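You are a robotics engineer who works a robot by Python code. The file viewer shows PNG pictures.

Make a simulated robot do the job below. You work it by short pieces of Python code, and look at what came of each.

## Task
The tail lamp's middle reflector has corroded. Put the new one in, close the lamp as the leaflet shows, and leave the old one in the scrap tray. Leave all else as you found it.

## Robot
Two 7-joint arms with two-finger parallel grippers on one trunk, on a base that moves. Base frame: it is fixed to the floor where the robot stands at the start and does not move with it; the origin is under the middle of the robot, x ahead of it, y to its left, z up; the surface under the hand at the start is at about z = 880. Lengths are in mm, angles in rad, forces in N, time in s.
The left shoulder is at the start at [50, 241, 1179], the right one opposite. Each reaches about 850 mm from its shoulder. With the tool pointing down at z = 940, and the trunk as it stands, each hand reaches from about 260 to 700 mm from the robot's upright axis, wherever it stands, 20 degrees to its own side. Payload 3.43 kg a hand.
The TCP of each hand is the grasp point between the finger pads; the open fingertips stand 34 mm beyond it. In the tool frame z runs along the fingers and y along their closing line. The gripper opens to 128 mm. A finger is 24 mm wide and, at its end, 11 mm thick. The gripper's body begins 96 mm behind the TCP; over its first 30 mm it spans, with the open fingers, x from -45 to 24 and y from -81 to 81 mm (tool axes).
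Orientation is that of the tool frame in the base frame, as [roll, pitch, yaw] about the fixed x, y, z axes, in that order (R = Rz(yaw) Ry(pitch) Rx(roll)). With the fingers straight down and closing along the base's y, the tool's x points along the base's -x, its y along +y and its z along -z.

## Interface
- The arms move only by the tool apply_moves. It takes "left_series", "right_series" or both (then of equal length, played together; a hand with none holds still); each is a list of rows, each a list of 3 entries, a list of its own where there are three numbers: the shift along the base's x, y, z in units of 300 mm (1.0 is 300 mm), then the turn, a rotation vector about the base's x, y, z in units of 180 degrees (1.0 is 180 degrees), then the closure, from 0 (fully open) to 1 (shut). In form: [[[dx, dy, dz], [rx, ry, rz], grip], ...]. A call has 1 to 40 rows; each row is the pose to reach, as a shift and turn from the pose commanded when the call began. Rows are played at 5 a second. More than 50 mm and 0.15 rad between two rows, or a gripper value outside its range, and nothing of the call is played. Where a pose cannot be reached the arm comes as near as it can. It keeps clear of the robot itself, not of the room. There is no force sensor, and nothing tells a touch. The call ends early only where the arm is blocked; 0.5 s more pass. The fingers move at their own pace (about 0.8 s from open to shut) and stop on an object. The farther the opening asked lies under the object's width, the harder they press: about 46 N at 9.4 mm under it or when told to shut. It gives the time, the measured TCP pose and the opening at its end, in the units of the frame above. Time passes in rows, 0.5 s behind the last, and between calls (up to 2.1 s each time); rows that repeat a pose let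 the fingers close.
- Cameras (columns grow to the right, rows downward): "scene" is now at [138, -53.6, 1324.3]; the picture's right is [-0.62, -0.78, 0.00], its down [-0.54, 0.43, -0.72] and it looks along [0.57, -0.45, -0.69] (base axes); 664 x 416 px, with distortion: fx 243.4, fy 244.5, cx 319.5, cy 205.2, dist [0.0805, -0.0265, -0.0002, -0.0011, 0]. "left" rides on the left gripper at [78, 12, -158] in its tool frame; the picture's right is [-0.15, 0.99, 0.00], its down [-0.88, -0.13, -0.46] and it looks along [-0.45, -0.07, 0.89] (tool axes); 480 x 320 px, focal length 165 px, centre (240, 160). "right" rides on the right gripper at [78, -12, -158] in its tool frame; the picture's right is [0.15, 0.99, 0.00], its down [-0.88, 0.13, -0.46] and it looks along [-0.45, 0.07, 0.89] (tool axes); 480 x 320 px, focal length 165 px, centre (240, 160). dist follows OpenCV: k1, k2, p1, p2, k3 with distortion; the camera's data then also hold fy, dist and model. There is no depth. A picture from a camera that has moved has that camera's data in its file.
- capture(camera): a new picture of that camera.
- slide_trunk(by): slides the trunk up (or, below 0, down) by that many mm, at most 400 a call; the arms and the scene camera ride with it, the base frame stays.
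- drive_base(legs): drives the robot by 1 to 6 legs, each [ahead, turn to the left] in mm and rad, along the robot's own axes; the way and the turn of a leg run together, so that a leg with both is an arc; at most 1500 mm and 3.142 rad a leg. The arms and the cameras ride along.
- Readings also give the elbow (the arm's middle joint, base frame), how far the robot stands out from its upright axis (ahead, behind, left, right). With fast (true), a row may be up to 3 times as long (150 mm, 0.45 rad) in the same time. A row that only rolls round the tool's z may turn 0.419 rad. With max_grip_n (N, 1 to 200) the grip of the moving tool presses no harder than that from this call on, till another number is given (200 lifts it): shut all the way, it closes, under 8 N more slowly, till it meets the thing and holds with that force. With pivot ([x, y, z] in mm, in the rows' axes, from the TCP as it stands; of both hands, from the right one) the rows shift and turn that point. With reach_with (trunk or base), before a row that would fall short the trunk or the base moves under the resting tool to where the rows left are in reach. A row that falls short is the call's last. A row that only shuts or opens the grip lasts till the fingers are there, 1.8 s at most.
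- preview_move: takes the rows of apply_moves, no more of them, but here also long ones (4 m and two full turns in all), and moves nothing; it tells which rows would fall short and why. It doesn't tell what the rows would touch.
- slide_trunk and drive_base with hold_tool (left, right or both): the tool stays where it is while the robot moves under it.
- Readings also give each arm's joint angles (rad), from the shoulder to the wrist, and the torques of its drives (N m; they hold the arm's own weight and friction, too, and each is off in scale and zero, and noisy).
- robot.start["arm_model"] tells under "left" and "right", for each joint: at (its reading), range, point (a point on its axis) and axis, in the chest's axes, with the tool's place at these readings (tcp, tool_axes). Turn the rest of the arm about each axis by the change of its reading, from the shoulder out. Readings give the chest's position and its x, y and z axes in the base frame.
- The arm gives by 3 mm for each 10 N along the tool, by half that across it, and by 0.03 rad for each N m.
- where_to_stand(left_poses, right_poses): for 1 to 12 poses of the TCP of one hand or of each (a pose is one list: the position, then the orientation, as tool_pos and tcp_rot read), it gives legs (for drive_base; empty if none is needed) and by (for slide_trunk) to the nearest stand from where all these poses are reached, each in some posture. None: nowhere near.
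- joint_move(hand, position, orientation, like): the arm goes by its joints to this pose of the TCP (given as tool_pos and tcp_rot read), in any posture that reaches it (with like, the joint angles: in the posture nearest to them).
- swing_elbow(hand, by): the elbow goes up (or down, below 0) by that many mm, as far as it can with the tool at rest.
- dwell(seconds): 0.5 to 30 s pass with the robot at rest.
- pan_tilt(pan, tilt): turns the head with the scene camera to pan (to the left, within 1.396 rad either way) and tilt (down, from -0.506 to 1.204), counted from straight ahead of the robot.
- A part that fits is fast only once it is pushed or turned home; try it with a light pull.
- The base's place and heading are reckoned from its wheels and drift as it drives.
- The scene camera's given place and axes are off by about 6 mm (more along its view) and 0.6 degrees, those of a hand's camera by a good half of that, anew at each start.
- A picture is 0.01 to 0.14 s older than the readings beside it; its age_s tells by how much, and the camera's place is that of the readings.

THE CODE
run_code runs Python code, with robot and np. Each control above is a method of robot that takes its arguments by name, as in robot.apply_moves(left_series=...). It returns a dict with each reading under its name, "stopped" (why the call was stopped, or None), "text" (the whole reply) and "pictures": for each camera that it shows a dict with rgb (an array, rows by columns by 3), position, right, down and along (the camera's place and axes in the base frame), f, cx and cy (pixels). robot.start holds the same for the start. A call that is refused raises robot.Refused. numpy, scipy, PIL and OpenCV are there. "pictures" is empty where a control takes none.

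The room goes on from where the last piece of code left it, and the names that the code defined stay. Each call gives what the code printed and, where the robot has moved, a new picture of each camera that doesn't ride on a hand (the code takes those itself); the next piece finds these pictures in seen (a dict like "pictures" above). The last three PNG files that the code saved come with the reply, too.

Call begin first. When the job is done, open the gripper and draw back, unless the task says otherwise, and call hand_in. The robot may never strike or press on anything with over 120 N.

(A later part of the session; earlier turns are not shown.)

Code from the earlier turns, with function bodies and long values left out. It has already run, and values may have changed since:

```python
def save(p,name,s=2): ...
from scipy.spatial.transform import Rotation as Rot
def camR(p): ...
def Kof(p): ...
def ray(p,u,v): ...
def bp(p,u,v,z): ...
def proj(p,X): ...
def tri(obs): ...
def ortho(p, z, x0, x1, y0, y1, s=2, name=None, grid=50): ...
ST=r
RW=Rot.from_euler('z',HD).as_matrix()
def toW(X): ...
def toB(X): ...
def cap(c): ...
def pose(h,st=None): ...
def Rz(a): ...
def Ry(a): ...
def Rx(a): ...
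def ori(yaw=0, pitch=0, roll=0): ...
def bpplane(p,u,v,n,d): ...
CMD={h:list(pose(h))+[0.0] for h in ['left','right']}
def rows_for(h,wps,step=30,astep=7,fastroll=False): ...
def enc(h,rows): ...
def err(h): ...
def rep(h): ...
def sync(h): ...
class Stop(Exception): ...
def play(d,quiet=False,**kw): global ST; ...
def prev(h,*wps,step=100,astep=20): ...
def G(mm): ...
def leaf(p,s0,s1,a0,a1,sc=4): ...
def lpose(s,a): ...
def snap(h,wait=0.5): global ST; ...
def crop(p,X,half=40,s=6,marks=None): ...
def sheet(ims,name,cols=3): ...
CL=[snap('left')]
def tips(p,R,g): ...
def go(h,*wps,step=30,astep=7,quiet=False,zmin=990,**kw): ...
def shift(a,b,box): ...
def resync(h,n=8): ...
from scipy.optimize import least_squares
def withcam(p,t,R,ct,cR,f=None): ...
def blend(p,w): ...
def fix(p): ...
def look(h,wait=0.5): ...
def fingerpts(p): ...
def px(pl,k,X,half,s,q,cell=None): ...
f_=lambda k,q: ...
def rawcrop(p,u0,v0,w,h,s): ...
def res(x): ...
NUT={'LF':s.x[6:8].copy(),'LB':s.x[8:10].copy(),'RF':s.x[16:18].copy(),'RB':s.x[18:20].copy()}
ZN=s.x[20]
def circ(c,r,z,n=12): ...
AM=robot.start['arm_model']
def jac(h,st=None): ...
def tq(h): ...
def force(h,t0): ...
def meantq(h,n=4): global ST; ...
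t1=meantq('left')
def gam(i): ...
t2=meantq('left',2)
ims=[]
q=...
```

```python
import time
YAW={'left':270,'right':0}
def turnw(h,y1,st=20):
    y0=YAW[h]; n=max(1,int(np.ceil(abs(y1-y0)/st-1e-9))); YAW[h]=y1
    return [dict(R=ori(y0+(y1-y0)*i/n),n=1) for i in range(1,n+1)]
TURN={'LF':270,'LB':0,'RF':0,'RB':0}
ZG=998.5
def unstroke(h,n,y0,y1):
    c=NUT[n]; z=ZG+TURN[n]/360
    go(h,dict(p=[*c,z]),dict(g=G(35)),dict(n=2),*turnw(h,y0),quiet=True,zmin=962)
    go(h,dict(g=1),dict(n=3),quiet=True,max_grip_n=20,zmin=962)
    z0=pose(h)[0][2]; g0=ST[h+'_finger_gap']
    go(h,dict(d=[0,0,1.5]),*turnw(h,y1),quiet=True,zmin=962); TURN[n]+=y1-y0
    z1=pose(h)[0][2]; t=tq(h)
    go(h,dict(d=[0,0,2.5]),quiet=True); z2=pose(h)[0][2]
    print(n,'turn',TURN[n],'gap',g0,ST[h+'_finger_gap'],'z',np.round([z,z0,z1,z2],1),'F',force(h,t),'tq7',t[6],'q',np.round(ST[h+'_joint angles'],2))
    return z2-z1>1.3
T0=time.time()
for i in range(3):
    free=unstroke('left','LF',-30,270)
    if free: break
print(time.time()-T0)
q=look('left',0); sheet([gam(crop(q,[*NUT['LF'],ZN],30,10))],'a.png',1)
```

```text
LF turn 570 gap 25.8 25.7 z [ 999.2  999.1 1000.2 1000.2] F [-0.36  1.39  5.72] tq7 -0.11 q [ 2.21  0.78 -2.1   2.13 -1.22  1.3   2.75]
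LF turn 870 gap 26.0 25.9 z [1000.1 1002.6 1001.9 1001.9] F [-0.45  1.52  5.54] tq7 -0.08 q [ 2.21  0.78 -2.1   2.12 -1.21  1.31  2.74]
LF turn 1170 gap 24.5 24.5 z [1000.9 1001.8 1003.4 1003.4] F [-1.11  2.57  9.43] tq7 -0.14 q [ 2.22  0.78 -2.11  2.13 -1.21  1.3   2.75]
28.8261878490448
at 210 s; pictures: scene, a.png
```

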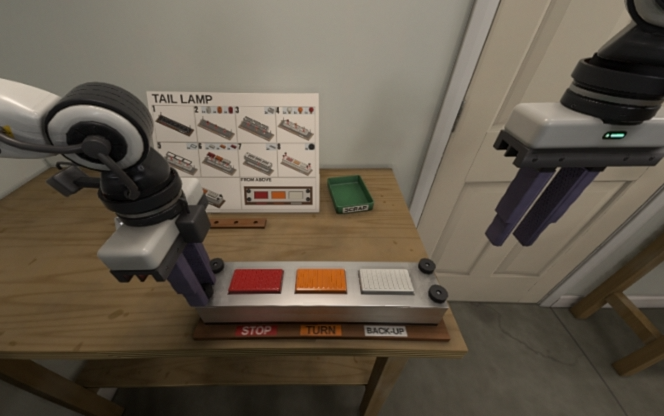

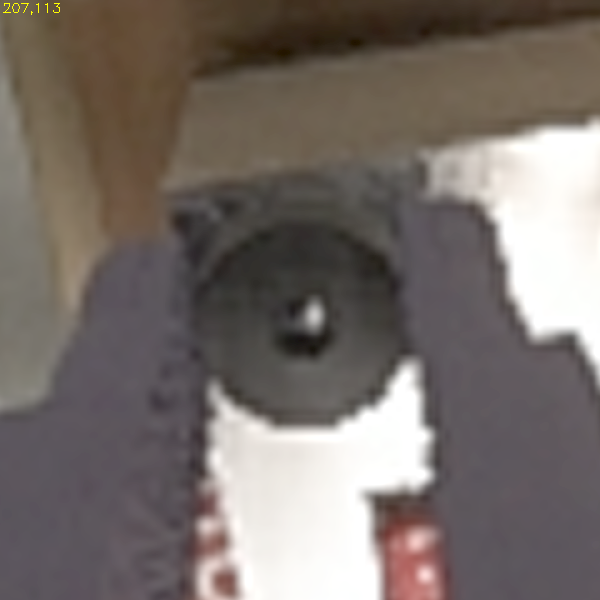

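```python
ims=[]
for i in range(7):
    free=unstroke('left','LF',-30,270)
    q=look('left',0); ims.append(gam(crop(q,q['T'][0]+[0,0,-27],30,6)))
    if free: break
print(free)
sheet(ims,'a.png',4)
```

```text
LF turn 1470 gap 25.6 25.6 z [1001.8 1001.5 1002.9 1005.5] F [ 0.34 -1.89 -0.65] tq7 -0.17 q [ 2.22  0.78 -2.11  2.12 -1.2   1.3   2.75]
True
at 220 s; pictures: scene, a.png
```

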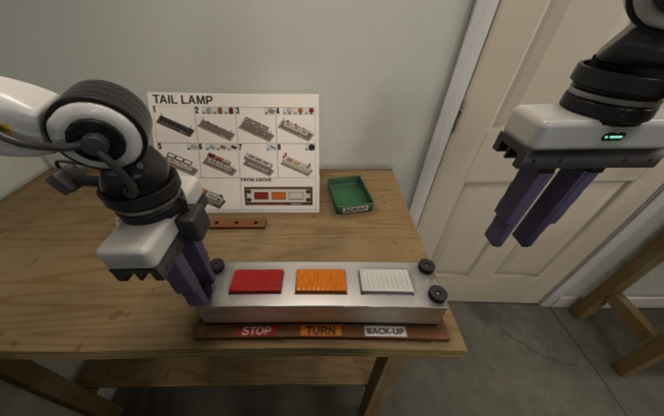

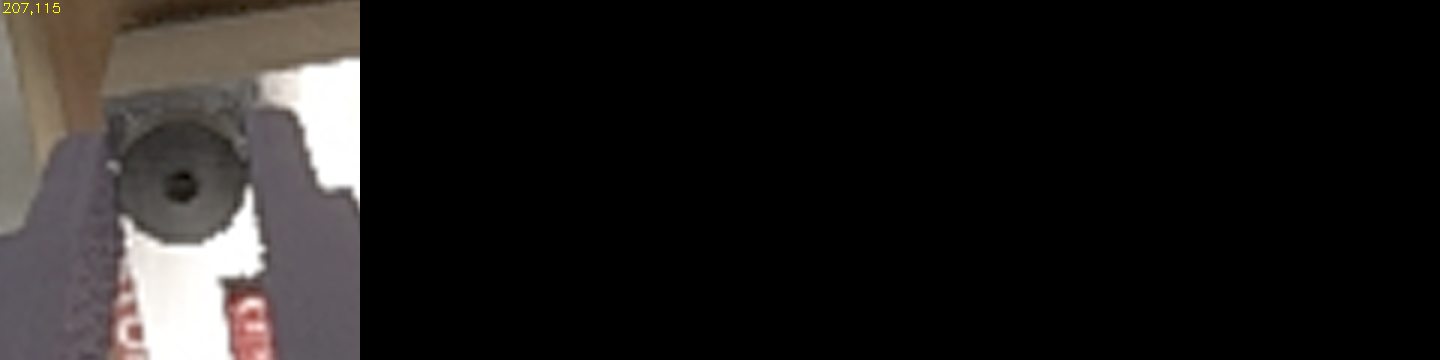

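```python
def touch(h,zlow,step=1.0,need=2,verbose=True,**kw):
    """step down until the hand stops following; returns commanded z at first contact or None"""
    zs=[pose(h)[0][2]]; cs=[CMD[h][0][2]]; t0=tq(h); k=0; log=[]
    while CMD[h][0][2]-step>=zlow-1e-6:
        go(h,dict(d=[0,0,-step]),quiet=True,zmin=0,**kw); zs.append(pose(h)[0][2]); cs.append(CMD[h][0][2]); F=force(h,t0)
        log.append((round(cs[-1],1),round(zs[-1],1),round(F[2],1)))
        k=k+1 if abs(zs[-2]-zs[-1])<0.3*step else 0
        if k>=need: break
    if verbose: print('touch',[tuple(float(v) for v in l) for l in log])
    return cs[-1-k] if k>=need else None
go('left',dict(d=[0,0,12],step=3),dict(d=[0,0,30]))
q=look('left'); a=gam(crop(q,q['T'][0]+[0,0,-27],45,6))
PARK={'LF':np.array([380,310.]),'LB':np.array([445,310.]),'RF':np.array([520,-185.]),'RB':np.array([585,-185.])}
go('left',*turnw('left',0),dict(p=[*PARK['LF'],1045]),dict(p=[*PARK['LF'],926],step=20),zmin=885)
zc=touch('left',912); print(zc)
q=look('left'); b=gam(crop(q,q['T'][0]+[0,0,-27],45,6))
sheet([a,b],'a.png',2)
```

```text
left pos [ 377.8  184.9 1047.8] err [ 0.5 -0.3  0. ] aerr [ 0.1 -0.1  0.1] gap 25.6 q [ 2.29  0.78 -2.05  2.08 -1.11  1.4   2.71] chest z 1180.7
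left pos [379.5 310.2 925.3] err [-0.5  0.2 -0.7] aerr [ 0.1 -0.1  0.1] gap 25.6 q [ 1.67  1.24 -1.74  2.13 -1.59  1.49 -2.25] chest z 1179.3
touch [(925.0, 925.7, -1.8), (924.0, 923.7, -2.6), (923.0, 923.1, -2.7), (922.0, 923.1, -1.8), (921.0, 923.1, -8.1)]
923.0
at 230 s; pictures: scene, a.png
```

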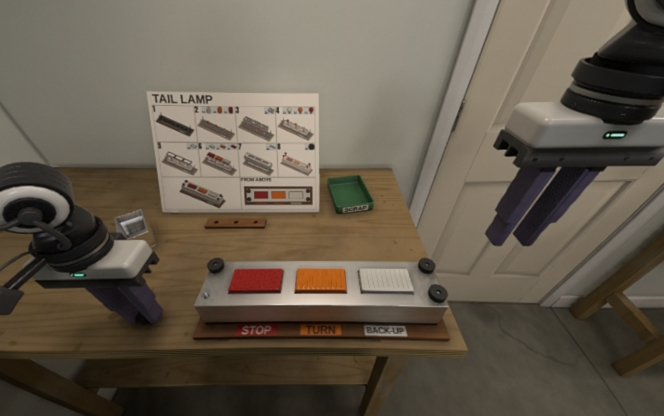

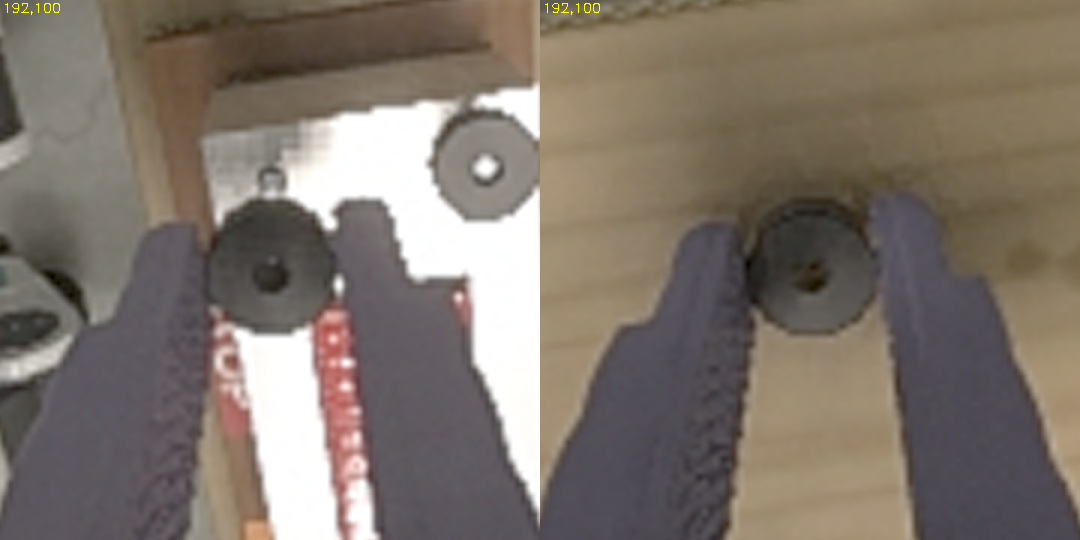

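```python
go('left',dict(p=[*PARK['LF'],922.7]),dict(g=G(40)),dict(n=3),dict(d=[0,0,30]),zmin=880)
q=look('left'); a=gam(crop(q,[*PARK['LF'],893],45,6,circ(PARK['LF'],13,894)))
go('left',dict(p=[*PARK['LB'],950],g=G(10)),dict(p=[*PARK['LB'],924],step=10),zmin=885)
zt=touch('left',910); print(zt)
go('left',dict(d=[0,0,40]),dict(p=[*PARK['LB'],1045],g=G(38)),dict(p=[*NUT['LB'],1040]),zmin=880)
q=look('left'); b=gam(crop(q,[*NUT['LB'],ZN],45,6,np.r_[circ(NUT['LB'],13,ZN),[[*NUT['LF'],ZN-2],[*NUT['LF'],ZN-12]]]))
sheet([a,b],'a.png',2)
```

```text
left pos [379.9 311.1 952.7] err [-0.1  1.1  0. ] aerr [ 0.2 -0.2  0.3] gap 40.2 q [ 1.71  1.24 -1.7   2.13 -1.53  1.56 -2.25] chest z 1179.3
left pos [444.3 311.  922.7] err [-0.7  1.  -1.3] aerr [ 0.   0.1 -0.2] gap 12.0 q [ 1.63  1.08 -1.71  1.86 -1.57  1.47 -2.37] chest z 1182.2
touch [(923.0, 922.8, 2.3), (922.0, 922.3, 0.4), (921.0, 921.2, -0.0), (920.0, 919.8, 0.1), (919.0, 918.8, -0.7), (918.0, 917.7, -0.9), (917.0, 918.3, 2.5), (916.0, 915.8, -0.2), (915.0, 914.4, -0.8), (914.0, 913.9, -0.2), (913.0, 913.9, -2.2), (912.0, 913.9, -5.8)]
914.0
left pos [ 428.5  185.3 1041.3] err [-0.3  0.2  1.3] aerr [ 0.1 -0.1 -0. ] gap 37.9 q [ 1.85  0.78 -1.6   1.89 -1.33  1.67 -2.02] chest z 1178.7
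at 244 s; pictures: scene, a.png
```

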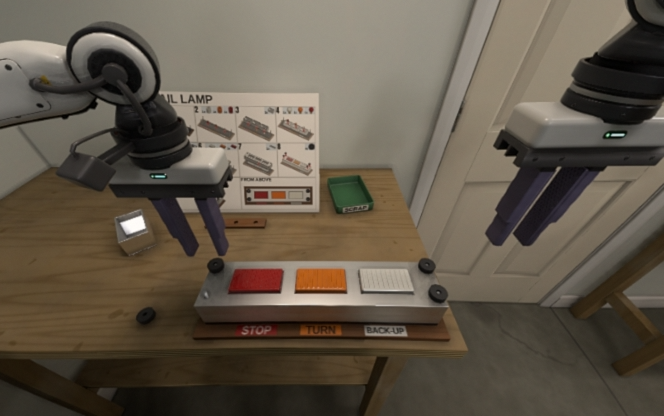

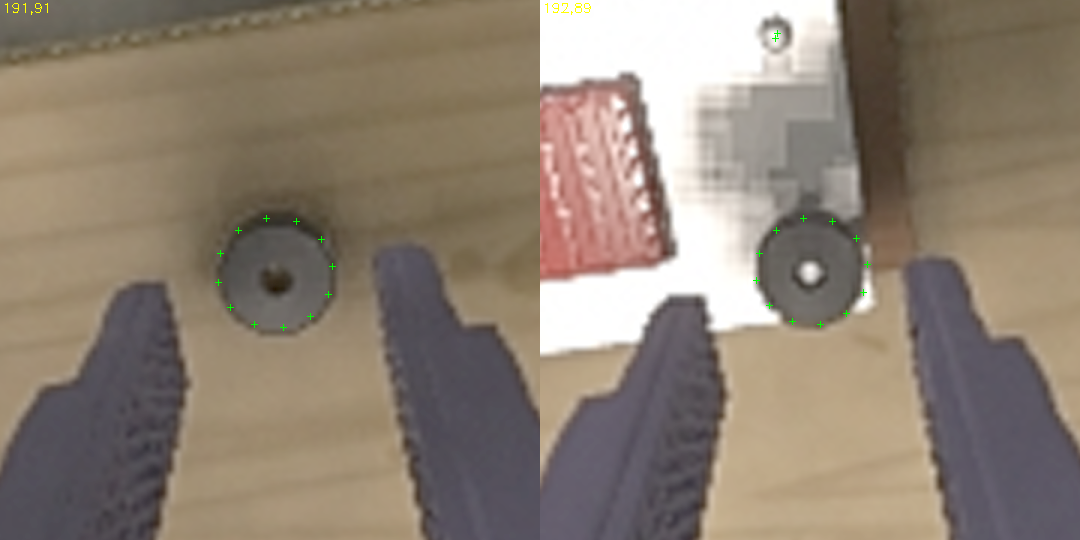

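```python
V=[]
go('left',dict(p=[440,250,1050],g=G(60)),dict(p=[480,310,1000],R=ori(0,30)),dict(p=[510,310,950],R=ori(0,55)),zmin=920)
V.append(look('left'))
go('left',dict(p=[510,300,1030],R=ori(0,55)),dict(p=[520,230,1030],R=ori(0,62)),zmin=920)
V.append(look('left'))
sheet([gam(crop(V[0],[*PARK['LF'],890],40,8,np.r_[circ(PARK['LF'],13,897),circ(PARK['LF'],13,882)])),gam(crop(V[1],[*NUT['LB'],965],40,8,np.r_[circ(NUT['LB'],13,ZN)]))],'a.png',2)
save(V[1],'b.png',3)
```

```text
left pos [510.1 309.9 951.1] err [ 0.1 -0.1  1.1] aerr [-0.2 -0.   0.1] gap 59.8 q [ 1.42  1.35 -1.78  2.3  -2.83  0.95 -1.7 ] chest z 1179.0
left pos [ 521.3  228.7 1029.6] err [ 1.3 -1.3 -0.4] aerr [-0.2  0.1  0. ] gap 59.8 q [ 1.55  1.11 -1.72  2.39 -2.79  1.27 -1.61] chest z 1182.5
at 250 s; pictures: scene, a.png, b.png
```

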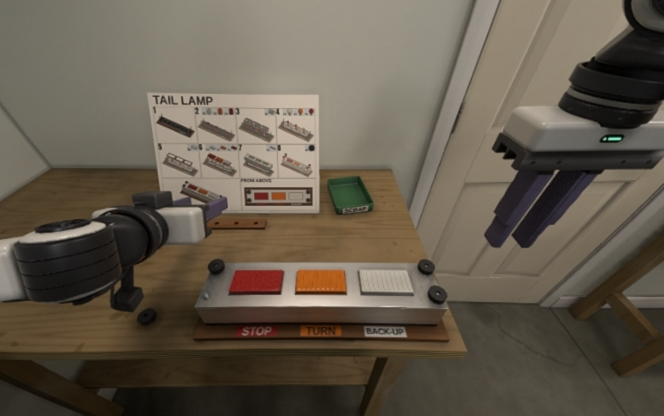

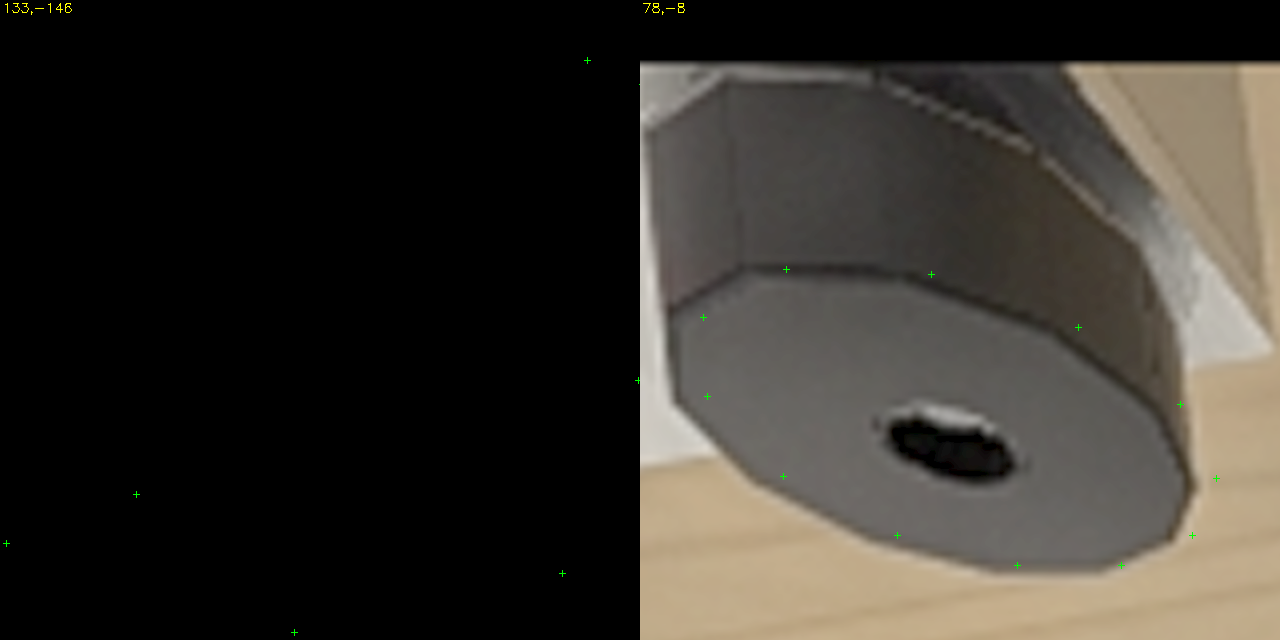

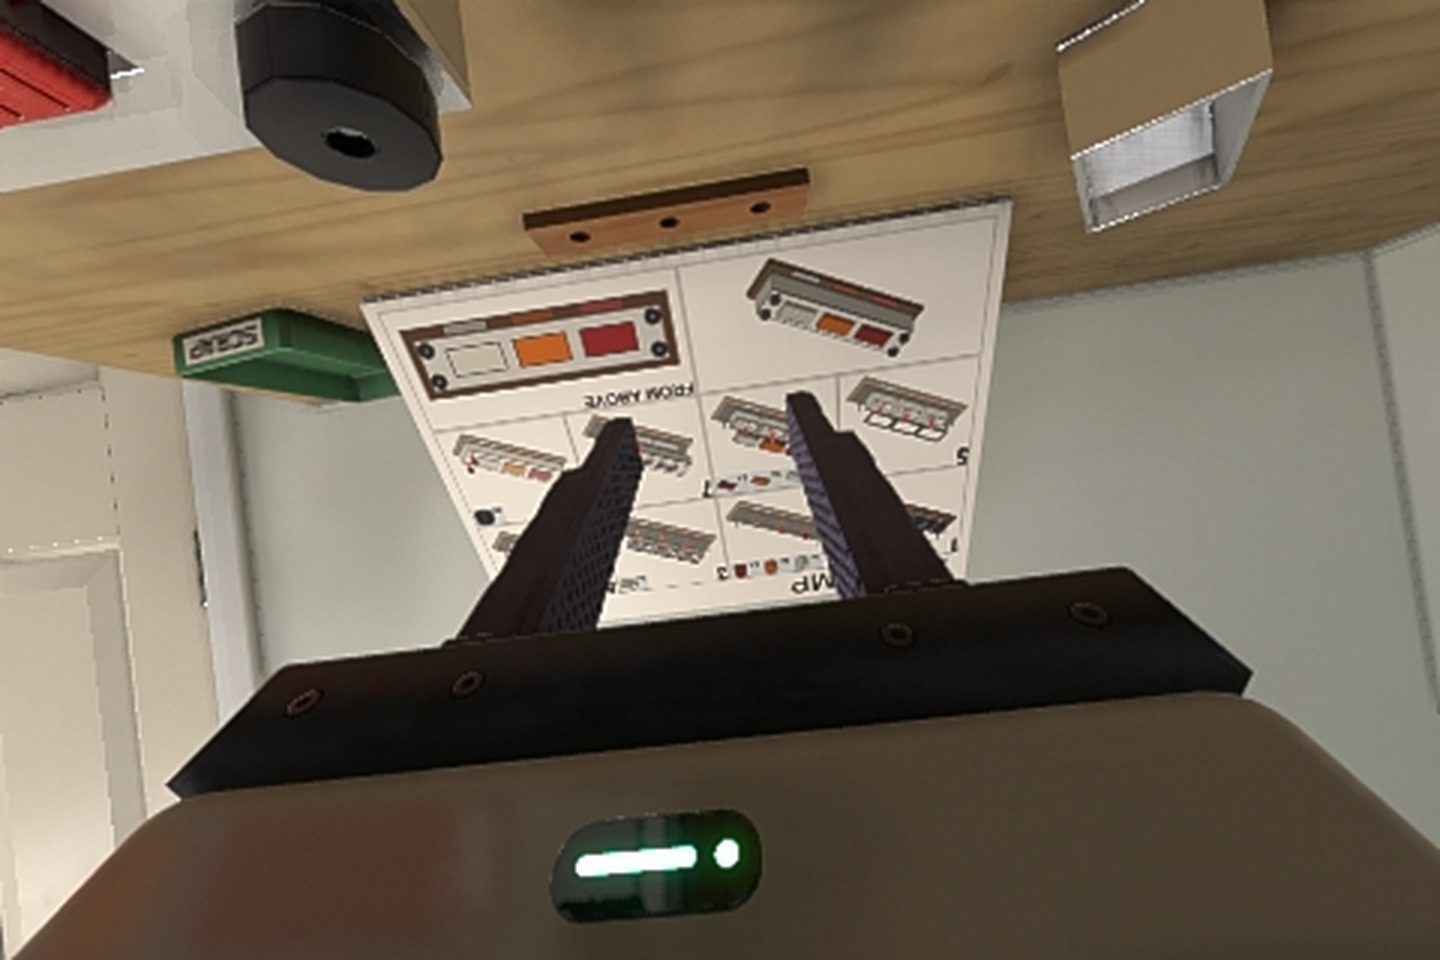

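```python
go('left',dict(d=[0,30,50]),dict(p=[450,250,1070],R=ori(0,0)))
p=V[1]; print(p['position'])
c=lambda x,y:(78+(x-640-3.5)/8,-8+(y-3.5)/8)
for z in [970,972,974]:
    T=bp(p,*c(742,268),z); print('top vertex',T,'centre',bp(p,*c(950,447),z),'r',np.linalg.norm(T-bp(p,*c(950,447),z)),'bottom',bpplane(p,*c(728,78),[1,0,0],T[0]))
fl=lambda k,q: px(CL,k,[400,178,972],45,4,q)
print('cover corner',tri([(p,470/3-.33,104/3-.33),fl(0,(230,263)),fl(1,(658,189)),fl(5,(401,488)),fl(6,(815,397)),fl(7,(1192,428))]))
print('nut',tri([(p,*c(950,447)),fl(0,(193,243)),fl(1,(603,205)),fl(5,(454,494)),fl(6,(859,448)),fl(7,(1227,466))]))
```

```text
left pos [ 448.7  250.  1069.6] err [-1.3  0.  -0.4] aerr [-0.1  0.  -0.2] gap 59.8 q [ 1.89  0.89 -1.57  1.78 -1.32  1.77 -2.23] chest z 1176.3
[ 350.62  241.16 1037.2 ]
top vertex [417.69 180.92 970.  ] centre [431.8  180.84 970.  ] r 14.105191414576316 bottom [417.69 181.42 959.58]
top vertex [415.7  182.72 972.  ] centre [429.38 182.63 972.  ] r 13.685376947210116 bottom [415.7  183.2  961.89]
top vertex [413.7  184.51 974.  ] centre [426.97 184.43 974.  ] r 13.265562479843918 bottom [413.7  184.97 964.2 ]
cover corner (array([444.42, 198.3 , 957.37]), [array([2.7, 1.7]), array([-0.6, -0.1]), array([-0.5, -0.2]), array([ 0. , -0.5]), array([-0.5, -0.1]), array([-0. ,  0.4])])
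nut (array([428.51, 184.65, 972.76]), [array([ 2.6, -0.4]), array([-0.6, -0.1]), array([0.1, 0.5]), array([0.2, 0.2]), array([0.1, 0.1]), array([-0.1,  0.2])])
at 253 s; pictures: scene
```

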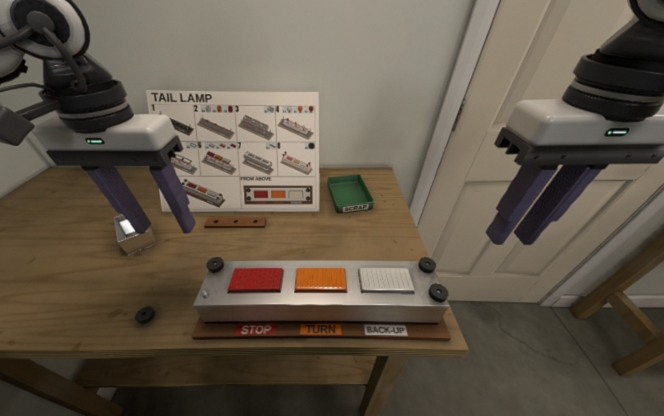

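```python
ZG=995.5
_go=go
def unstroke(h,n,y0,y1):
    c=NUT[n]; z=ZG+TURN[n]/360
    go(h,dict(p=[*c,z]),dict(g=G(35)),dict(n=2),*turnw(h,y0),quiet=True,zmin=959)
    go(h,dict(g=1),dict(n=3),quiet=True,max_grip_n=20,zmin=959)
    z0=pose(h)[0][2]; g0=ST[h+'_finger_gap']
    go(h,dict(d=[0,0,1.5]),*turnw(h,y1),quiet=True,zmin=959); TURN[n]+=y1-y0
    z1=pose(h)[0][2]; t=tq(h)
    go(h,dict(d=[0,0,2.5]),quiet=True); z2=pose(h)[0][2]
    print(n,'turn',TURN[n],'gap',g0,ST[h+'_finger_gap'],'z',np.round([z,z0,z1,z2],1),'F',force(h,t),'tq7',t[6],'q',np.round(ST[h+'_joint angles'],2))
    return z2-z1>1.3
def unscrew(h,n,y0,y1):
    go(h,dict(p=[*NUT[n],1040],g=G(36)),*turnw(h,y0),dict(p=[*NUT[n],1010]),dict(p=[*NUT[n],ZG],step=5),zmin=959)
    q=look(h); ims=[gam(crop(q,[*NUT[n],ZN],30,6,circ(NUT[n],13,ZN)))]
    for i in range(7):
        free=unstroke(h,n,y0,y1)
        if free: break
    if free: go(h,dict(d=[0,0,12],step=3),dict(d=[0,0,25]))
    q=look(h,0); ims.append(gam(crop(q,q['T'][0]+[0,0,-27],30,6)))
    return free,ims
ZP={'LF':923.0-3.0}
def park(h,n):
    go(h,*turnw(h,0),dict(p=[*PARK[n],CMD[h][0][2]]),dict(p=[*PARK[n],925],step=20),zmin=885)
    zc=touch(h,914); print('contact',zc); ZP[n]=zc
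    go(h,dict(p=[*PARK[n],zc-0.3]),dict(g=G(40)),dict(n=3),dict(d=[0,0,30]),zmin=880)
    q=look(h); a=gam(crop(q,[*PARK[n],897],30,6,circ(PARK[n],13,897)))
    go(h,dict(p=[*PARK[n],1045]))
    return a
free,ims=unscrew('left','LB',-30,270)
if free: ims.append(park('left','LB'))
sheet(ims,'a.png',3)
```

```text
left pos [428.3 183.7 995.3] err [-0.5 -1.3 -0.2] aerr [-0.   0.1 -0.2] gap 35.8 q [ 1.75  0.79 -1.61  1.92 -1.42  1.61 -2.54] chest z 1175.8
LB turn 300 gap 25.2 24.4 z [995.5 995.3 996.2 996.3] F [-0.29  1.83  7.74] tq7 -0.08 q [ 1.97  0.77 -1.88  1.93 -1.32  1.45  2.67]
LB turn 600 gap 26.0 26.0 z [996.3 996.3 997.4 997.4] F [-0.12  1.48  8.29] tq7 -0.04 q [ 1.96  0.77 -1.87  1.92 -1.32  1.46  2.67]
LB turn 900 gap 25.9 25.8 z [997.2 996.9 997.9 997.9] F [-1.07  0.98  6.45] tq7 -0.17 q [ 1.97  0.77 -1.88  1.92 -1.31  1.45  2.67]
LB turn 1200 gap 24.1 24.1 z [998.  997.2 997.5 997.5] F [ 2.29 -0.38  4.27] tq7 -0.1 q [ 1.98  0.76 -1.89  1.92 -1.3   1.44  2.66]
LB turn 1500 gap 25.9 25.9 z [ 998.8  998.6 1000.5 1003.1] F [ 0.74  0.09 -0.33] tq7 -0.08 q [ 1.98  0.76 -1.88  1.92 -1.3   1.45  2.67]
left pos [ 428.5  184.1 1038.9] err [-0.3 -0.9 -0.9] aerr [ 0.2 -0.1  0. ] gap 25.9 q [ 2.04  0.76 -1.84  1.89 -1.24  1.53  2.66] chest z 1178.7
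left pos [444.5 310.7 925.9] err [-0.5  0.7  0.9] aerr [ 0.3 -0.1  0.2] gap 25.9 q [ 1.56  1.09 -1.61  1.87 -1.6   1.53 -2.35] chest z 1178.6
touch [(924.0, 923.9, 0.4), (923.0, 923.1, 0.9), (922.0, 921.7, 0.6), (921.0, 920.0, 1.4), (920.0, 919.9, 0.8), (919.0, 919.9, -2.3)]
contact 921.0
left pos [445.5 310.7 950.4] err [ 0.5  0.7 -0.3] aerr [ 0.3 -0.1  0.2] gap 39.8 q [ 1.59  1.09 -1.57  1.87 -1.56  1.58 -2.36] chest z 1178.6
left pos [ 444.3  309.7 1045.2] err [-0.7 -0.3  0.2] aerr [ 0.3 -0.1  0.2] gap 39.8 q [ 1.79  1.05 -1.53  1.81 -1.41  1.78 -2.36] chest z 1178.3
at 318 s; pictures: scene, a.png
```

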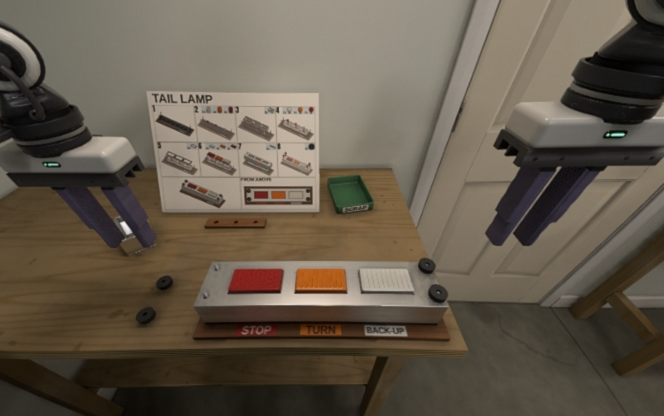

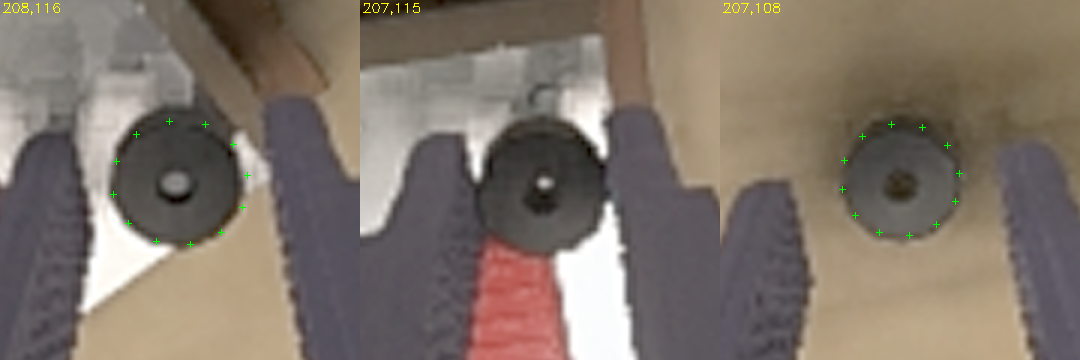

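```python
ZG=996.5
PARK['RF']=np.array([525,-180.]); PARK['RB']=np.array([590,-180.])
go('right',dict(p=[*NUT['RF'],1060]))
free,ims=unscrew('right','RF',-90,210)
if free: ims.append(park('right','RF'))
sheet(ims,'a.png',3)
```

```text
right pos [ 375.1 -188.5 1060.1] err [-0.5 -0.9  0.1] aerr [-0.  -0.1 -0. ] gap 26.2 q [-0.72  2.39  0.98  2.07  2.12 -1.35  1.08] chest z 1178.3
right pos [ 375.7 -187.3  995.6] err [ 0.2  0.2 -0.9] aerr [ 0.1  0.1 -0.1] gap 36.3 q [-0.75  2.46  0.79  2.13  2.04 -1.13  2.67] chest z 1179.9
RF turn 300 gap 26.2 26.2 z [996.5 996.2 997.6 997.6] F [-1.29 -1.93  6.28] tq7 -0.22 q [-0.95  2.35  1.04  2.13  1.91 -1.31 -2.49]
RF turn 600 gap 25.1 24.5 z [997.3 995.7 997.3 997.3] F [-1.35 -1.91  8.91] tq7 -0.26 q [-0.95  2.35  1.05  2.13  1.92 -1.32 -2.49]
RF turn 900 gap 26.1 26.1 z [998.2 998.3 999.3 999.3] F [-3.   -2.84 10.39] tq7 -0.23 q [-0.95  2.35  1.05  2.13  1.92 -1.32 -2.49]
RF turn 1200 gap 25.9 25.7 z [999.  998.3 999.6 999.6] F [-1.98 -2.01  7.21] tq7 -0.25 q [-0.96  2.34  1.07  2.13  1.91 -1.33 -2.49]
RF turn 1500 gap 24.6 24.6 z [ 999.8  999.5 1001.4 1003.2] F [-1.86 -1.01  3.47] tq7 -0.17 q [-0.95  2.34  1.07  2.13  1.92 -1.34 -2.49]
right pos [ 376.2 -187.2 1040.9] err [0.7 0.3 0.1] aerr [0.1 0.2 0.2] gap 24.6 q [-0.88  2.34  1.11  2.09  2.01 -1.41 -2.52] chest z 1178.4
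right pos [ 518.2 -181.6 1040.9] err [ -6.8  -1.6 115.9] aerr [-0.1 -0.1  0.5] gap 24.6 q [-1.17  2.56  1.28  1.49  1.91 -1.54  0.84] chest z 1179.5
touch [(924.0, 1040.2, -1.0), (923.0, 1039.5, 0.2), (922.0, 1037.2, -1.2), (921.0, 1036.6, -0.6), (920.0, 1036.6, -0.6), (919.0, 1034.0, -1.4), (918.0, 1033.4, -0.6), (917.0, 1031.1, -0.6), (916.0, 1030.7, -0.7), (915.0, 1029.9, -0.5), (914.0, 1029.8, -0.2)]
contact None
Traceback (most recent call last):
  File "code33", line 6, in <module>
    if free: ims.append(park('right','RF'))
                        ~~~~^^^^^^^^^^^^^^
  File "code32", line 27, in park
    go(h,dict(p=[*PARK[n],zc-0.3]),dict(g=G(40)),dict(n=3),dict(d=[0,0,30]),zmin=880)
                          ~~^~~~
TypeError: unsupported operand type(s) for -: 'NoneType' and 'float'
at 380 s; pictures: scene
```

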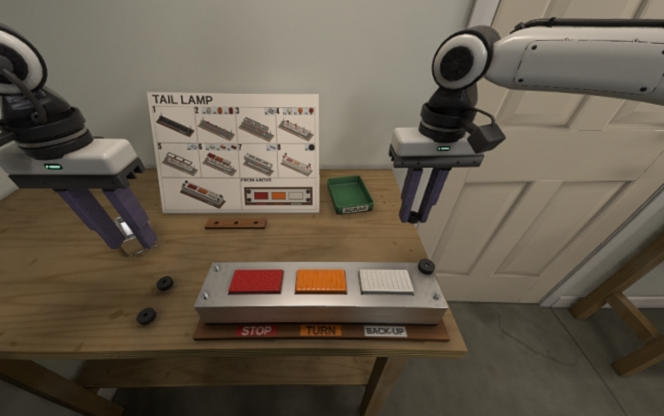

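```python
print(ST['text'])
sync('right')
def play(d,quiet=False,**kw):
    global ST
    n=max(len(v) for v in d.values())
    d={h:v+[v[-1]]*(n-len(v)) for h,v in d.items()}
    for i in range(0,n,40):
        r=robot.apply_moves(**{h+'_series':enc(h,v[i:i+40]) for h,v in d.items()},**kw); ST=r
        for h,v in d.items(): CMD[h]=list(v[i:i+40][-1])
        bad=any(np.linalg.norm(err(h)[0])>12 or np.linalg.norm(err(h)[1])>6 for h in d)
        if r['stopped'] or bad or 'short' in r['text']:
            print('STOPPED',r['stopped']); print(r['text'])
            for h in d: rep(h); sync(h)
            raise Stop(r['stopped'])
    if not quiet:
        for h in d: rep(h)
    return r
prev('right',dict(p=[430,-330,1130],R=ori(0)))
go('right',dict(p=[430,-330,1130],R=ori(0)))
```

```text
clock: 380.3
left_tool_pos: [941.1, -295.0, 1044.2]
left_tcp_rot: [3.137, 0.0, 1.365]
left_finger_gap: 39.8
left_joint angles: [1.791, 1.056, -1.529, 1.813, -1.412, 1.77, -2.361]
left_joint torques: [10.9, -1.07, 5.09, -1.38, 0.09, 0.1, -0.14]
left_elbow: [1175.3, -119.3, 1217.3]
right_tool_pos: [444.2, -262.4, 1029.8]
right_tcp_rot: [-3.139, 0.003, 1.357]
right_finger_gap: 24.6
right_joint angles: [-1.168, 2.56, 1.243, 1.503, 1.909, -1.499, 0.855]
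right_joint torques: [12.5, 0.57, 5.83, -1.46, 0.03, 0.0, -0.23]
right_elbow: [280.5, -14.3, 1278.7]
right joints allow a turn about the tool's z of: [2.094, -3.84]
trunk travel left (down, up): [-350.0, 51.0]
robot x, y, heading: [730.9, 200.0, -1.781]
stands out: [560.0, 280.0, 564.0, 466.0]
chest position: [728.6, 199.3, 1180.4]
chest axes: [[-0.2086, -0.978, 0.0], [0.978, -0.2086, 0.0], [0.0, 0.0, 1.0]]
head pan, tilt: [0.0, 0.7]
every row is in reach
right pos [ 429.8 -330.6 1128.2] err [-0.2 -0.6 -1.8] aerr [0.1 0.1 0.5] gap 24.6 q [-0.74  2.14  1.08  1.72  2.02 -1.74  0.64] chest z 1178.3
at 382 s; pictures: scene
```

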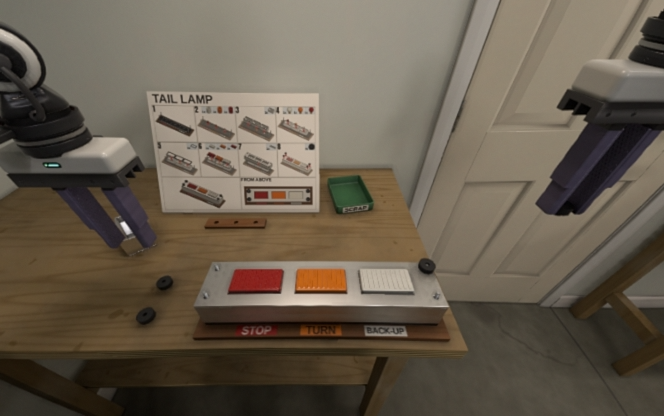

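```python
go('right',dict(p=[430,-380,1170],R=ori(0)))
def jmove(h,p,R,like):
    global ST
    ST=robot.joint_move(hand=h,position=toB(p).tolist(),orientation=Rot.from_matrix(RW@R).as_euler('xyz').tolist(),like=list(like))
    CMD[h][0]=np.array(p,float); CMD[h][1]=R; print(ST['text']); rep(h)
try:
    jmove('right',[430,-330,1150],ori(0),[2.0,1.0,-1.55,1.7,1.9,-1.85,0.7])
except robot.Refused as e: print('refused',e)
```

```text
right pos [ 430.8 -380.1 1169.8] err [ 0.8 -0.1 -0.2] aerr [0.3 0.2 0.4] gap 24.6 q [-0.67  2.11  1.06  1.57  2.01 -1.87  0.48] chest z 1178.3
refused it found no way there; nothing moved
at 383 s; pictures: scene
```

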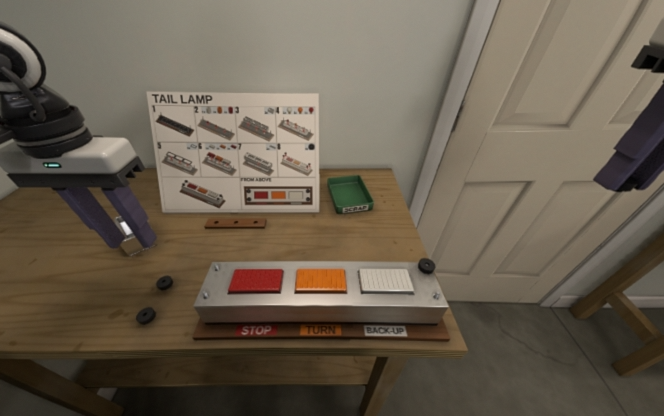

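```python
robot.pan_tilt(pan=-1.1,tilt=0.5); pr=cap('scene'); save(pr,'a.png',2); robot.pan_tilt(pan=0,tilt=0.7)
def fk(h,q):
    m=AM[h]; R=np.eye(3); t=np.zeros(3); pts=[]
    for i in range(7):
        a=R@np.array(m['axis'][i]); a/=np.linalg.norm(a); p=R@np.array(m['point'][i])+t; pts.append(p)
        Ri=Rot.from_rotvec(a*(q[i]-m['at'][i])).as_matrix(); R=Ri@R; t=Ri@(t-p)+p
    off=np.array([4.5,0,1179.])
    return R@np.array(m['tcp'])+t+off, R@np.array(m['tool_axes']).T, np.array(pts)+off
print(fk('right',ST['right_joint angles'])[0],pose('right')[0])
def ik(h,p,R,q0,fixed={}):
    def r(q):
        a,B,_=fk(h,q); return np.r_[(a-p)/100,Rot.from_matrix(B@R.T).as_rotvec()*2,0.002*(q-q0),[(q[k]-v) for k,v in fixed.items()]]
    rg=np.array(AM[h]['range']); s=least_squares(r,np.clip(q0,rg[:,0]+1e-3,rg[:,1]-1e-3),bounds=(rg[:,0],rg[:,1])); return s.x,np.linalg.norm(s.fun[:6])
for p in [[430,-380,1170],[380,-500,1100],[330,-560,1100],[300,-620,1080],[340,-560,1050]]:
    qa,ea=ik('right',np.array(p),ori(0),np.array([-0.4,1.8,0.8,1.6,2,-1.8,0.4]),{0:-0.4})
    qb,eb=ik('right',np.array(p),ori(0),np.array([1.9,1.3,-1.5,1.6,2,-1.8,0.4]),{0:1.9})
    tr=np.array([fk('right',qa+(qb-qa)*t)[0] for t in np.linspace(0,1,11)])
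    print(p,qa,round(ea,3),qb,round(eb,3),'dev',np.linalg.norm(tr-p,axis=1).max().round(),'sink',(p[2]-tr[:,2]).max().round())
```

```text
[ 428.94 -381.07 1168.85] [ 430.77 -380.1  1169.8 ]
[430, -380, 1170] [-0.4   2.25  0.64  1.57  2.19 -1.69  0.38] 0.0 [ 2.04  1.12 -1.48  1.62  1.82 -2.01  0.57] 0.153 dev 166.0 sink 78.0
[380, -500, 1100] [-0.4   1.77  0.73  1.64  1.79 -1.87  0.22] 0.0 [ 1.91  1.44 -1.45  1.66  1.66 -2.01  0.24] 0.037 dev 52.0 sink 28.0
[330, -560, 1100] [-0.37  1.62  0.81  1.56  1.62 -2.01  0.03] 0.212 [ 1.88  1.63 -1.38  1.67  1.6  -2.01  0.04] 0.155 dev 21.0 sink 9.0
[300, -620, 1080] [-0.47  1.5   0.95  1.43  1.44 -2.01 -0.21] 0.337 [ 1.88  1.7  -1.4   1.54  1.51 -2.01 -0.18] 0.087 dev 45.0 sink 14.0
[340, -560, 1050] [-0.4   1.5   0.81  1.66  1.54 -1.98  0.04] 0.0 [ 1.9   1.62 -1.54  1.66  1.59 -1.93  0.04] 0.0 dev 20.0 sink -0.0
at 387 s; pictures: scene, a.png
```

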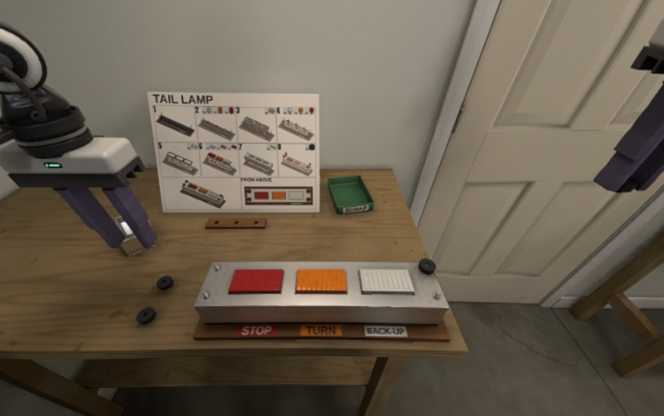

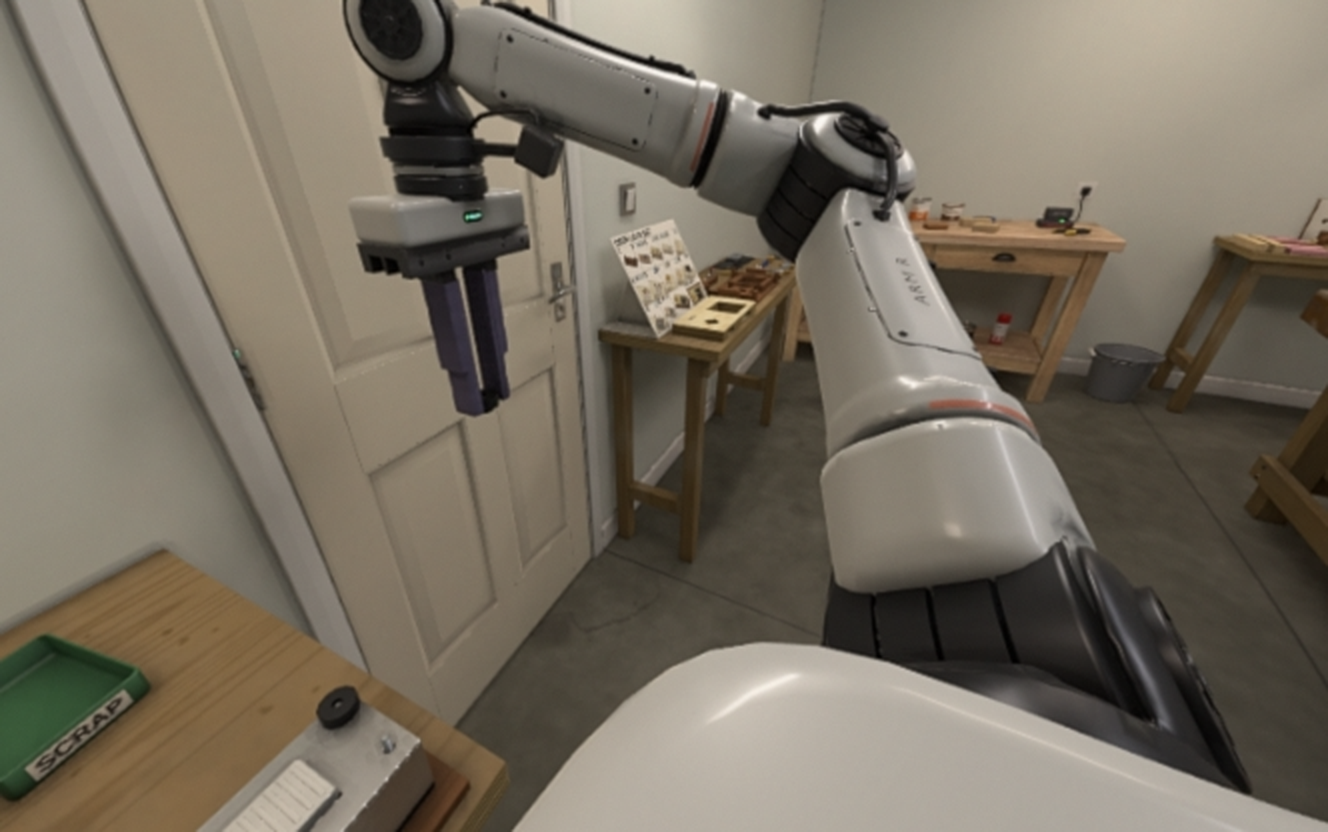

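```python
prev('right',dict(p=[380,-500,1060],R=ori(0)))
go('right',dict(p=[380,-500,1060],R=ori(0)))
qb,eb=ik('right',np.array([380,-490,1060]),ori(0),np.array([1.9,1.3,-1.5,1.6,2,-1.8,0.4]),{0:1.9}); print(qb,eb)
try:
    jmove('right',[380,-490,1060],ori(0),qb.tolist())
except robot.Refused as e: print('refused',e)
```

```text
every row is in reach
right pos [ 381.2 -497.9 1059.5] err [ 1.2  2.1 -0.5] aerr [0.3 0.1 0.5] gap 24.6 q [-0.63  1.69  0.92  1.7   1.71 -1.84  0.22] chest z 1178.4
[ 1.9   1.47 -1.55  1.73  1.66 -1.91  0.27] 8.298703835091072e-07
clock: 393.8
left_tool_pos: [941.1, -295.1, 1044.6]
left_tcp_rot: [3.137, 0.0, 1.365]
left_finger_gap: 39.8
left_joint angles: [1.724, 1.061, -1.48, 1.826, -1.443, 1.772, -2.358]
left_joint torques: [11.05, -0.62, 5.09, -0.96, 0.1, 0.16, -0.11]
left_elbow: [1175.5, -116.0, 1223.4]
right_tool_pos: [171.4, -64.4, 1060.7]
right_tcp_rot: [3.141, 0.0, 1.361]
right_finger_gap: 24.6
right_joint angles: [1.295, 1.47, -0.937, 1.749, 1.607, -1.929, 0.276]
right_joint torques: [5.3, 3.1, 6.28, 0.47, -0.1, -0.07, -0.18]
right_elbow: [174.0, 217.8, 1191.4]
trunk travel left (down, up): [-366.0, 35.0]
robot x, y, heading: [731.0, 200.1, -1.781]
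stands out: [488.0, 280.0, 566.0, 604.0]
chest position: [729.6, 198.7, 1191.5]
chest axes: [[-0.2086, -0.978, -0.0006], [0.978, -0.2086, 0.0001], [-0.0002, -0.0005, 1.0]]
head pan, tilt: [0.002, 0.7]
right pos [ 379.7 -489.9 1060.7] err [-0.3  0.1  0.7] aerr [0. 0. 0.] gap 24.6 q [ 1.3   1.47 -0.94  1.75  1.61 -1.93  0.28] chest z 1191.5
at 394 s; pictures: scene
```

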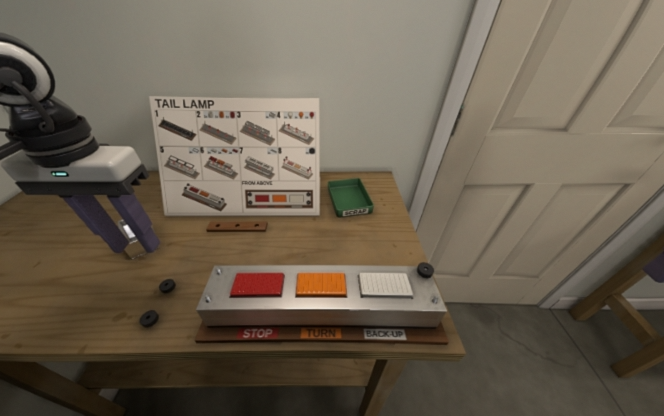

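```python
prev('right',dict(p=[450,-300,1070]),dict(p=[*PARK['RF'],1045]),dict(p=[*PARK['RF'],920]))
go('right',dict(p=[450,-300,1070]),dict(p=[*PARK['RF'],1045]))
resync('right',8)
YAW['right']=0
ims=[park('right','RF')]
free,im2=unscrew('right','RB',-90,210); ims+=im2
if free: ims.append(park('right','RB'))
sheet(ims,'a.png',4)
```

```text
every row is in reach
right pos [ 525.1 -179.3 1043.5] err [ 0.1  0.7 -1.5] aerr [-0.1 -0.1  0. ] gap 24.6 q [ 1.52  0.56 -1.23  1.47  1.48 -1.87  0.89] chest z 1200.5
resync [-0.28  0.1  -0.64] [0.46 0.88 0.62] [ 0.03 -0.21  0.06] [0.   0.09 0.03]
right pos [ 525.6 -180.6  925.2] err [ 0.6 -0.6  0.2] aerr [0.  0.4 0. ] gap 24.6 q [ 1.4   0.59 -1.43  1.48  1.43 -1.61  0.87] chest z 1198.4
touch [(924.0, 925.3, 0.0), (923.0, 923.9, -0.8), (922.0, 922.7, -1.7), (921.0, 921.7, -1.6), (920.0, 921.1, -1.4), (919.0, 921.0, -0.5), (918.0, 920.4, -3.5), (917.0, 920.4, -6.1), (916.0, 920.4, -8.1)]
contact 918.0
right pos [ 525.6 -180.7  947.7] err [ 0.6 -0.7  0. ] aerr [-0.   0.2  0.1] gap 40.3 q [ 1.43  0.6  -1.4   1.49  1.45 -1.65  0.88] chest z 1198.4
right pos [ 526.9 -181.6 1045.9] err [ 1.9 -1.6  0.9] aerr [-0.   0.2  0.1] gap 40.3 q [ 1.6   0.58 -1.35  1.45  1.57 -1.81  0.88] chest z 1201.2
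right pos [ 427.  -187.6  996.6] err [ 0.3 -0.1  0.1] aerr [ 0.3  0.1 -0. ] gap 36.5 q [ 1.46  0.79 -1.33  1.94  1.56 -1.74  2.71] chest z 1201.2
RB turn 300 gap 26.1 26.1 z [996.5 998.2 999.2 999.2] F [-0.8  -0.53  7.05] tq7 -0.24 q [ 1.4   0.78 -1.25  1.94  1.53 -1.8  -2.53]
RB turn 600 gap 25.1 24.6 z [997.3 999.1 999.6 999.6] F [-0.83 -1.16  8.61] tq7 -0.21 q [ 1.39  0.78 -1.25  1.95  1.52 -1.79 -2.52]
RB turn 900 gap 25.7 25.7 z [ 998.2  999.7 1001.1 1001.1] F [-0.95 -0.87  5.77] tq7 -0.27 q [ 1.44  0.78 -1.28  1.94  1.55 -1.78 -2.52]
RB turn 1200 gap 26.0 26.0 z [ 999.  1000.9 1000.3 1000.3] F [-0.23 -0.73  8.41] tq7 -0.24 q [ 1.4   0.78 -1.26  1.95  1.53 -1.78 -2.53]
RB turn 1500 gap 24.4 24.4 z [ 999.8 1000.9 1002.8 1005.5] F [-0.12  0.62  0.32] tq7 -0.24 q [ 1.43  0.79 -1.29  1.95  1.54 -1.77 -2.52]
right pos [ 428.4 -187.4 1041.5] err [1.7 0.2 0.7] aerr [-0.1 -0.  -0.2] gap 24.4 q [ 1.5   0.77 -1.25  1.92  1.61 -1.84 -2.52] chest z 1207.6
right pos [ 591.5 -180.7  925.2] err [ 1.5 -0.7  0.2] aerr [-0.   0.1  0.1] gap 24.4 q [ 1.44  0.43 -1.48  1.1   1.45 -1.55  0.67] chest z 1206.4
touch [(924.0, 924.6, -0.6), (923.0, 923.8, -0.5), (922.0, 922.4, -0.4), (921.0, 921.2, 0.2), (920.0, 921.0, -1.6), (919.0, 921.0, -5.4)]
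contact 921.0
right pos [ 591.1 -180.3  950.7] err [ 1.1 -0.3  0. ] aerr [-0.1 -0.1 -0.2] gap 40.4 q [ 1.48  0.43 -1.46  1.12  1.46 -1.6   0.68] chest z 1206.5
right pos [ 591.3 -181.1 1046.4] err [ 1.3 -1.1  1.4] aerr [-0.1  0.1 -0.2] gap 40.4 q [ 1.62  0.41 -1.38  1.08  1.51 -1.77  0.67] chest z 1206.5
at 477 s; pictures: scene, a.png
```

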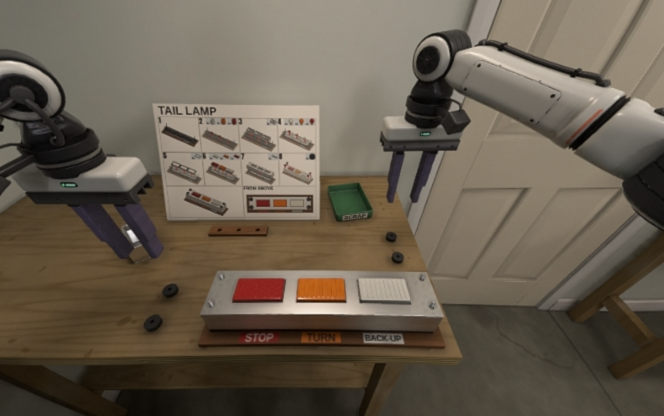

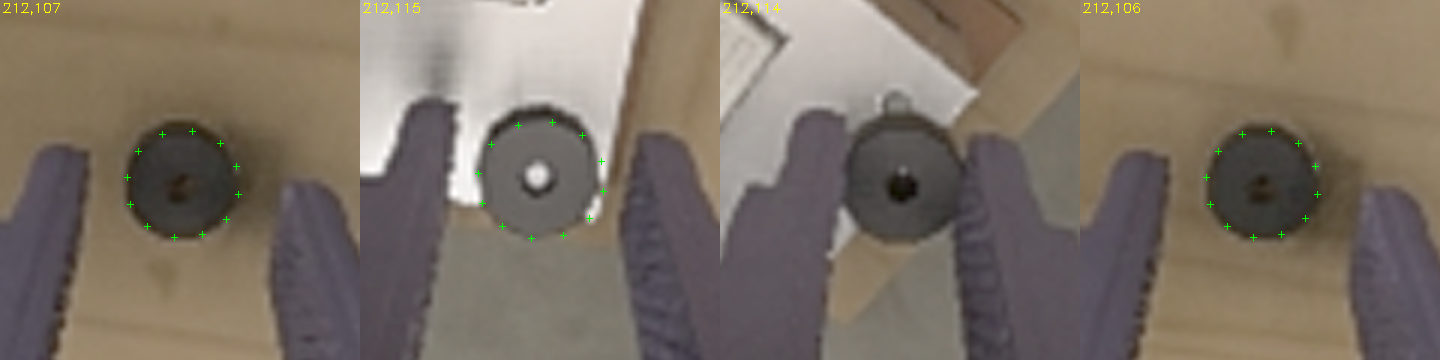

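```python
REF={}
go('right',dict(p=[440,-187,1020],R=ori(0)),zmin=980); REF['R0']=look('right')
go('left',dict(p=[440,185,1020],R=ori(0),g=0),zmin=980); REF['L0']=look('left')
go('left',dict(p=[440,300,1060]),zmin=980)
go('right',dict(p=[440,-100,1040],g=0),dict(p=[440,-1,1030]),zmin=980); REF['M0']=look('right')
ortho(REF['L0'],958,345,460,130,230,5,'a.png',grid=10)
ortho(REF['R0'],958,345,460,-230,-130,5,'b.png',grid=10)
ortho(REF['M0'],958,330,470,-220,220,3,'c.png',grid=20)
prev('right',dict(p=[402,-1,1030],R=ori(90)),dict(p=[402,-1,955]),dict(p=[402,-1,1060]),dict(p=[545,50,1060]),dict(p=[545,50,935]))
```

```text
right pos [ 441.4 -188.1 1020.7] err [ 1.4 -1.1  0.7] aerr [-0.  -0.1 -0.4] gap 40.4 q [ 1.49  0.77 -1.31  1.88  1.58 -1.78  1.11] chest z 1206.5
left pos [ 439.8  185.6 1020.8] err [-0.2  0.6  0.8] aerr [0.1 0.  0.2] gap 128.2 q [ 1.62  0.77 -1.48  1.88 -1.5   1.68 -2.02] chest z 1206.5
left pos [ 439.3  299.6 1059.7] err [-0.7 -0.4 -0.3] aerr [-0.1 -0.2  0.2] gap 128.2 q [ 1.67  1.05 -1.4   1.85 -1.45  1.79 -2.32] chest z 1206.5
right pos [ 439.1   -0.9 1030.2] err [-0.9  0.1  0.2] aerr [-0.1  0.5 -0.3] gap 127.5 q [ 1.61  0.22 -1.43  1.57  1.62 -1.72  1.37] chest z 1206.6
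every row is in reach
at 485 s; pictures: scene, a.png, b.png, c.png
```

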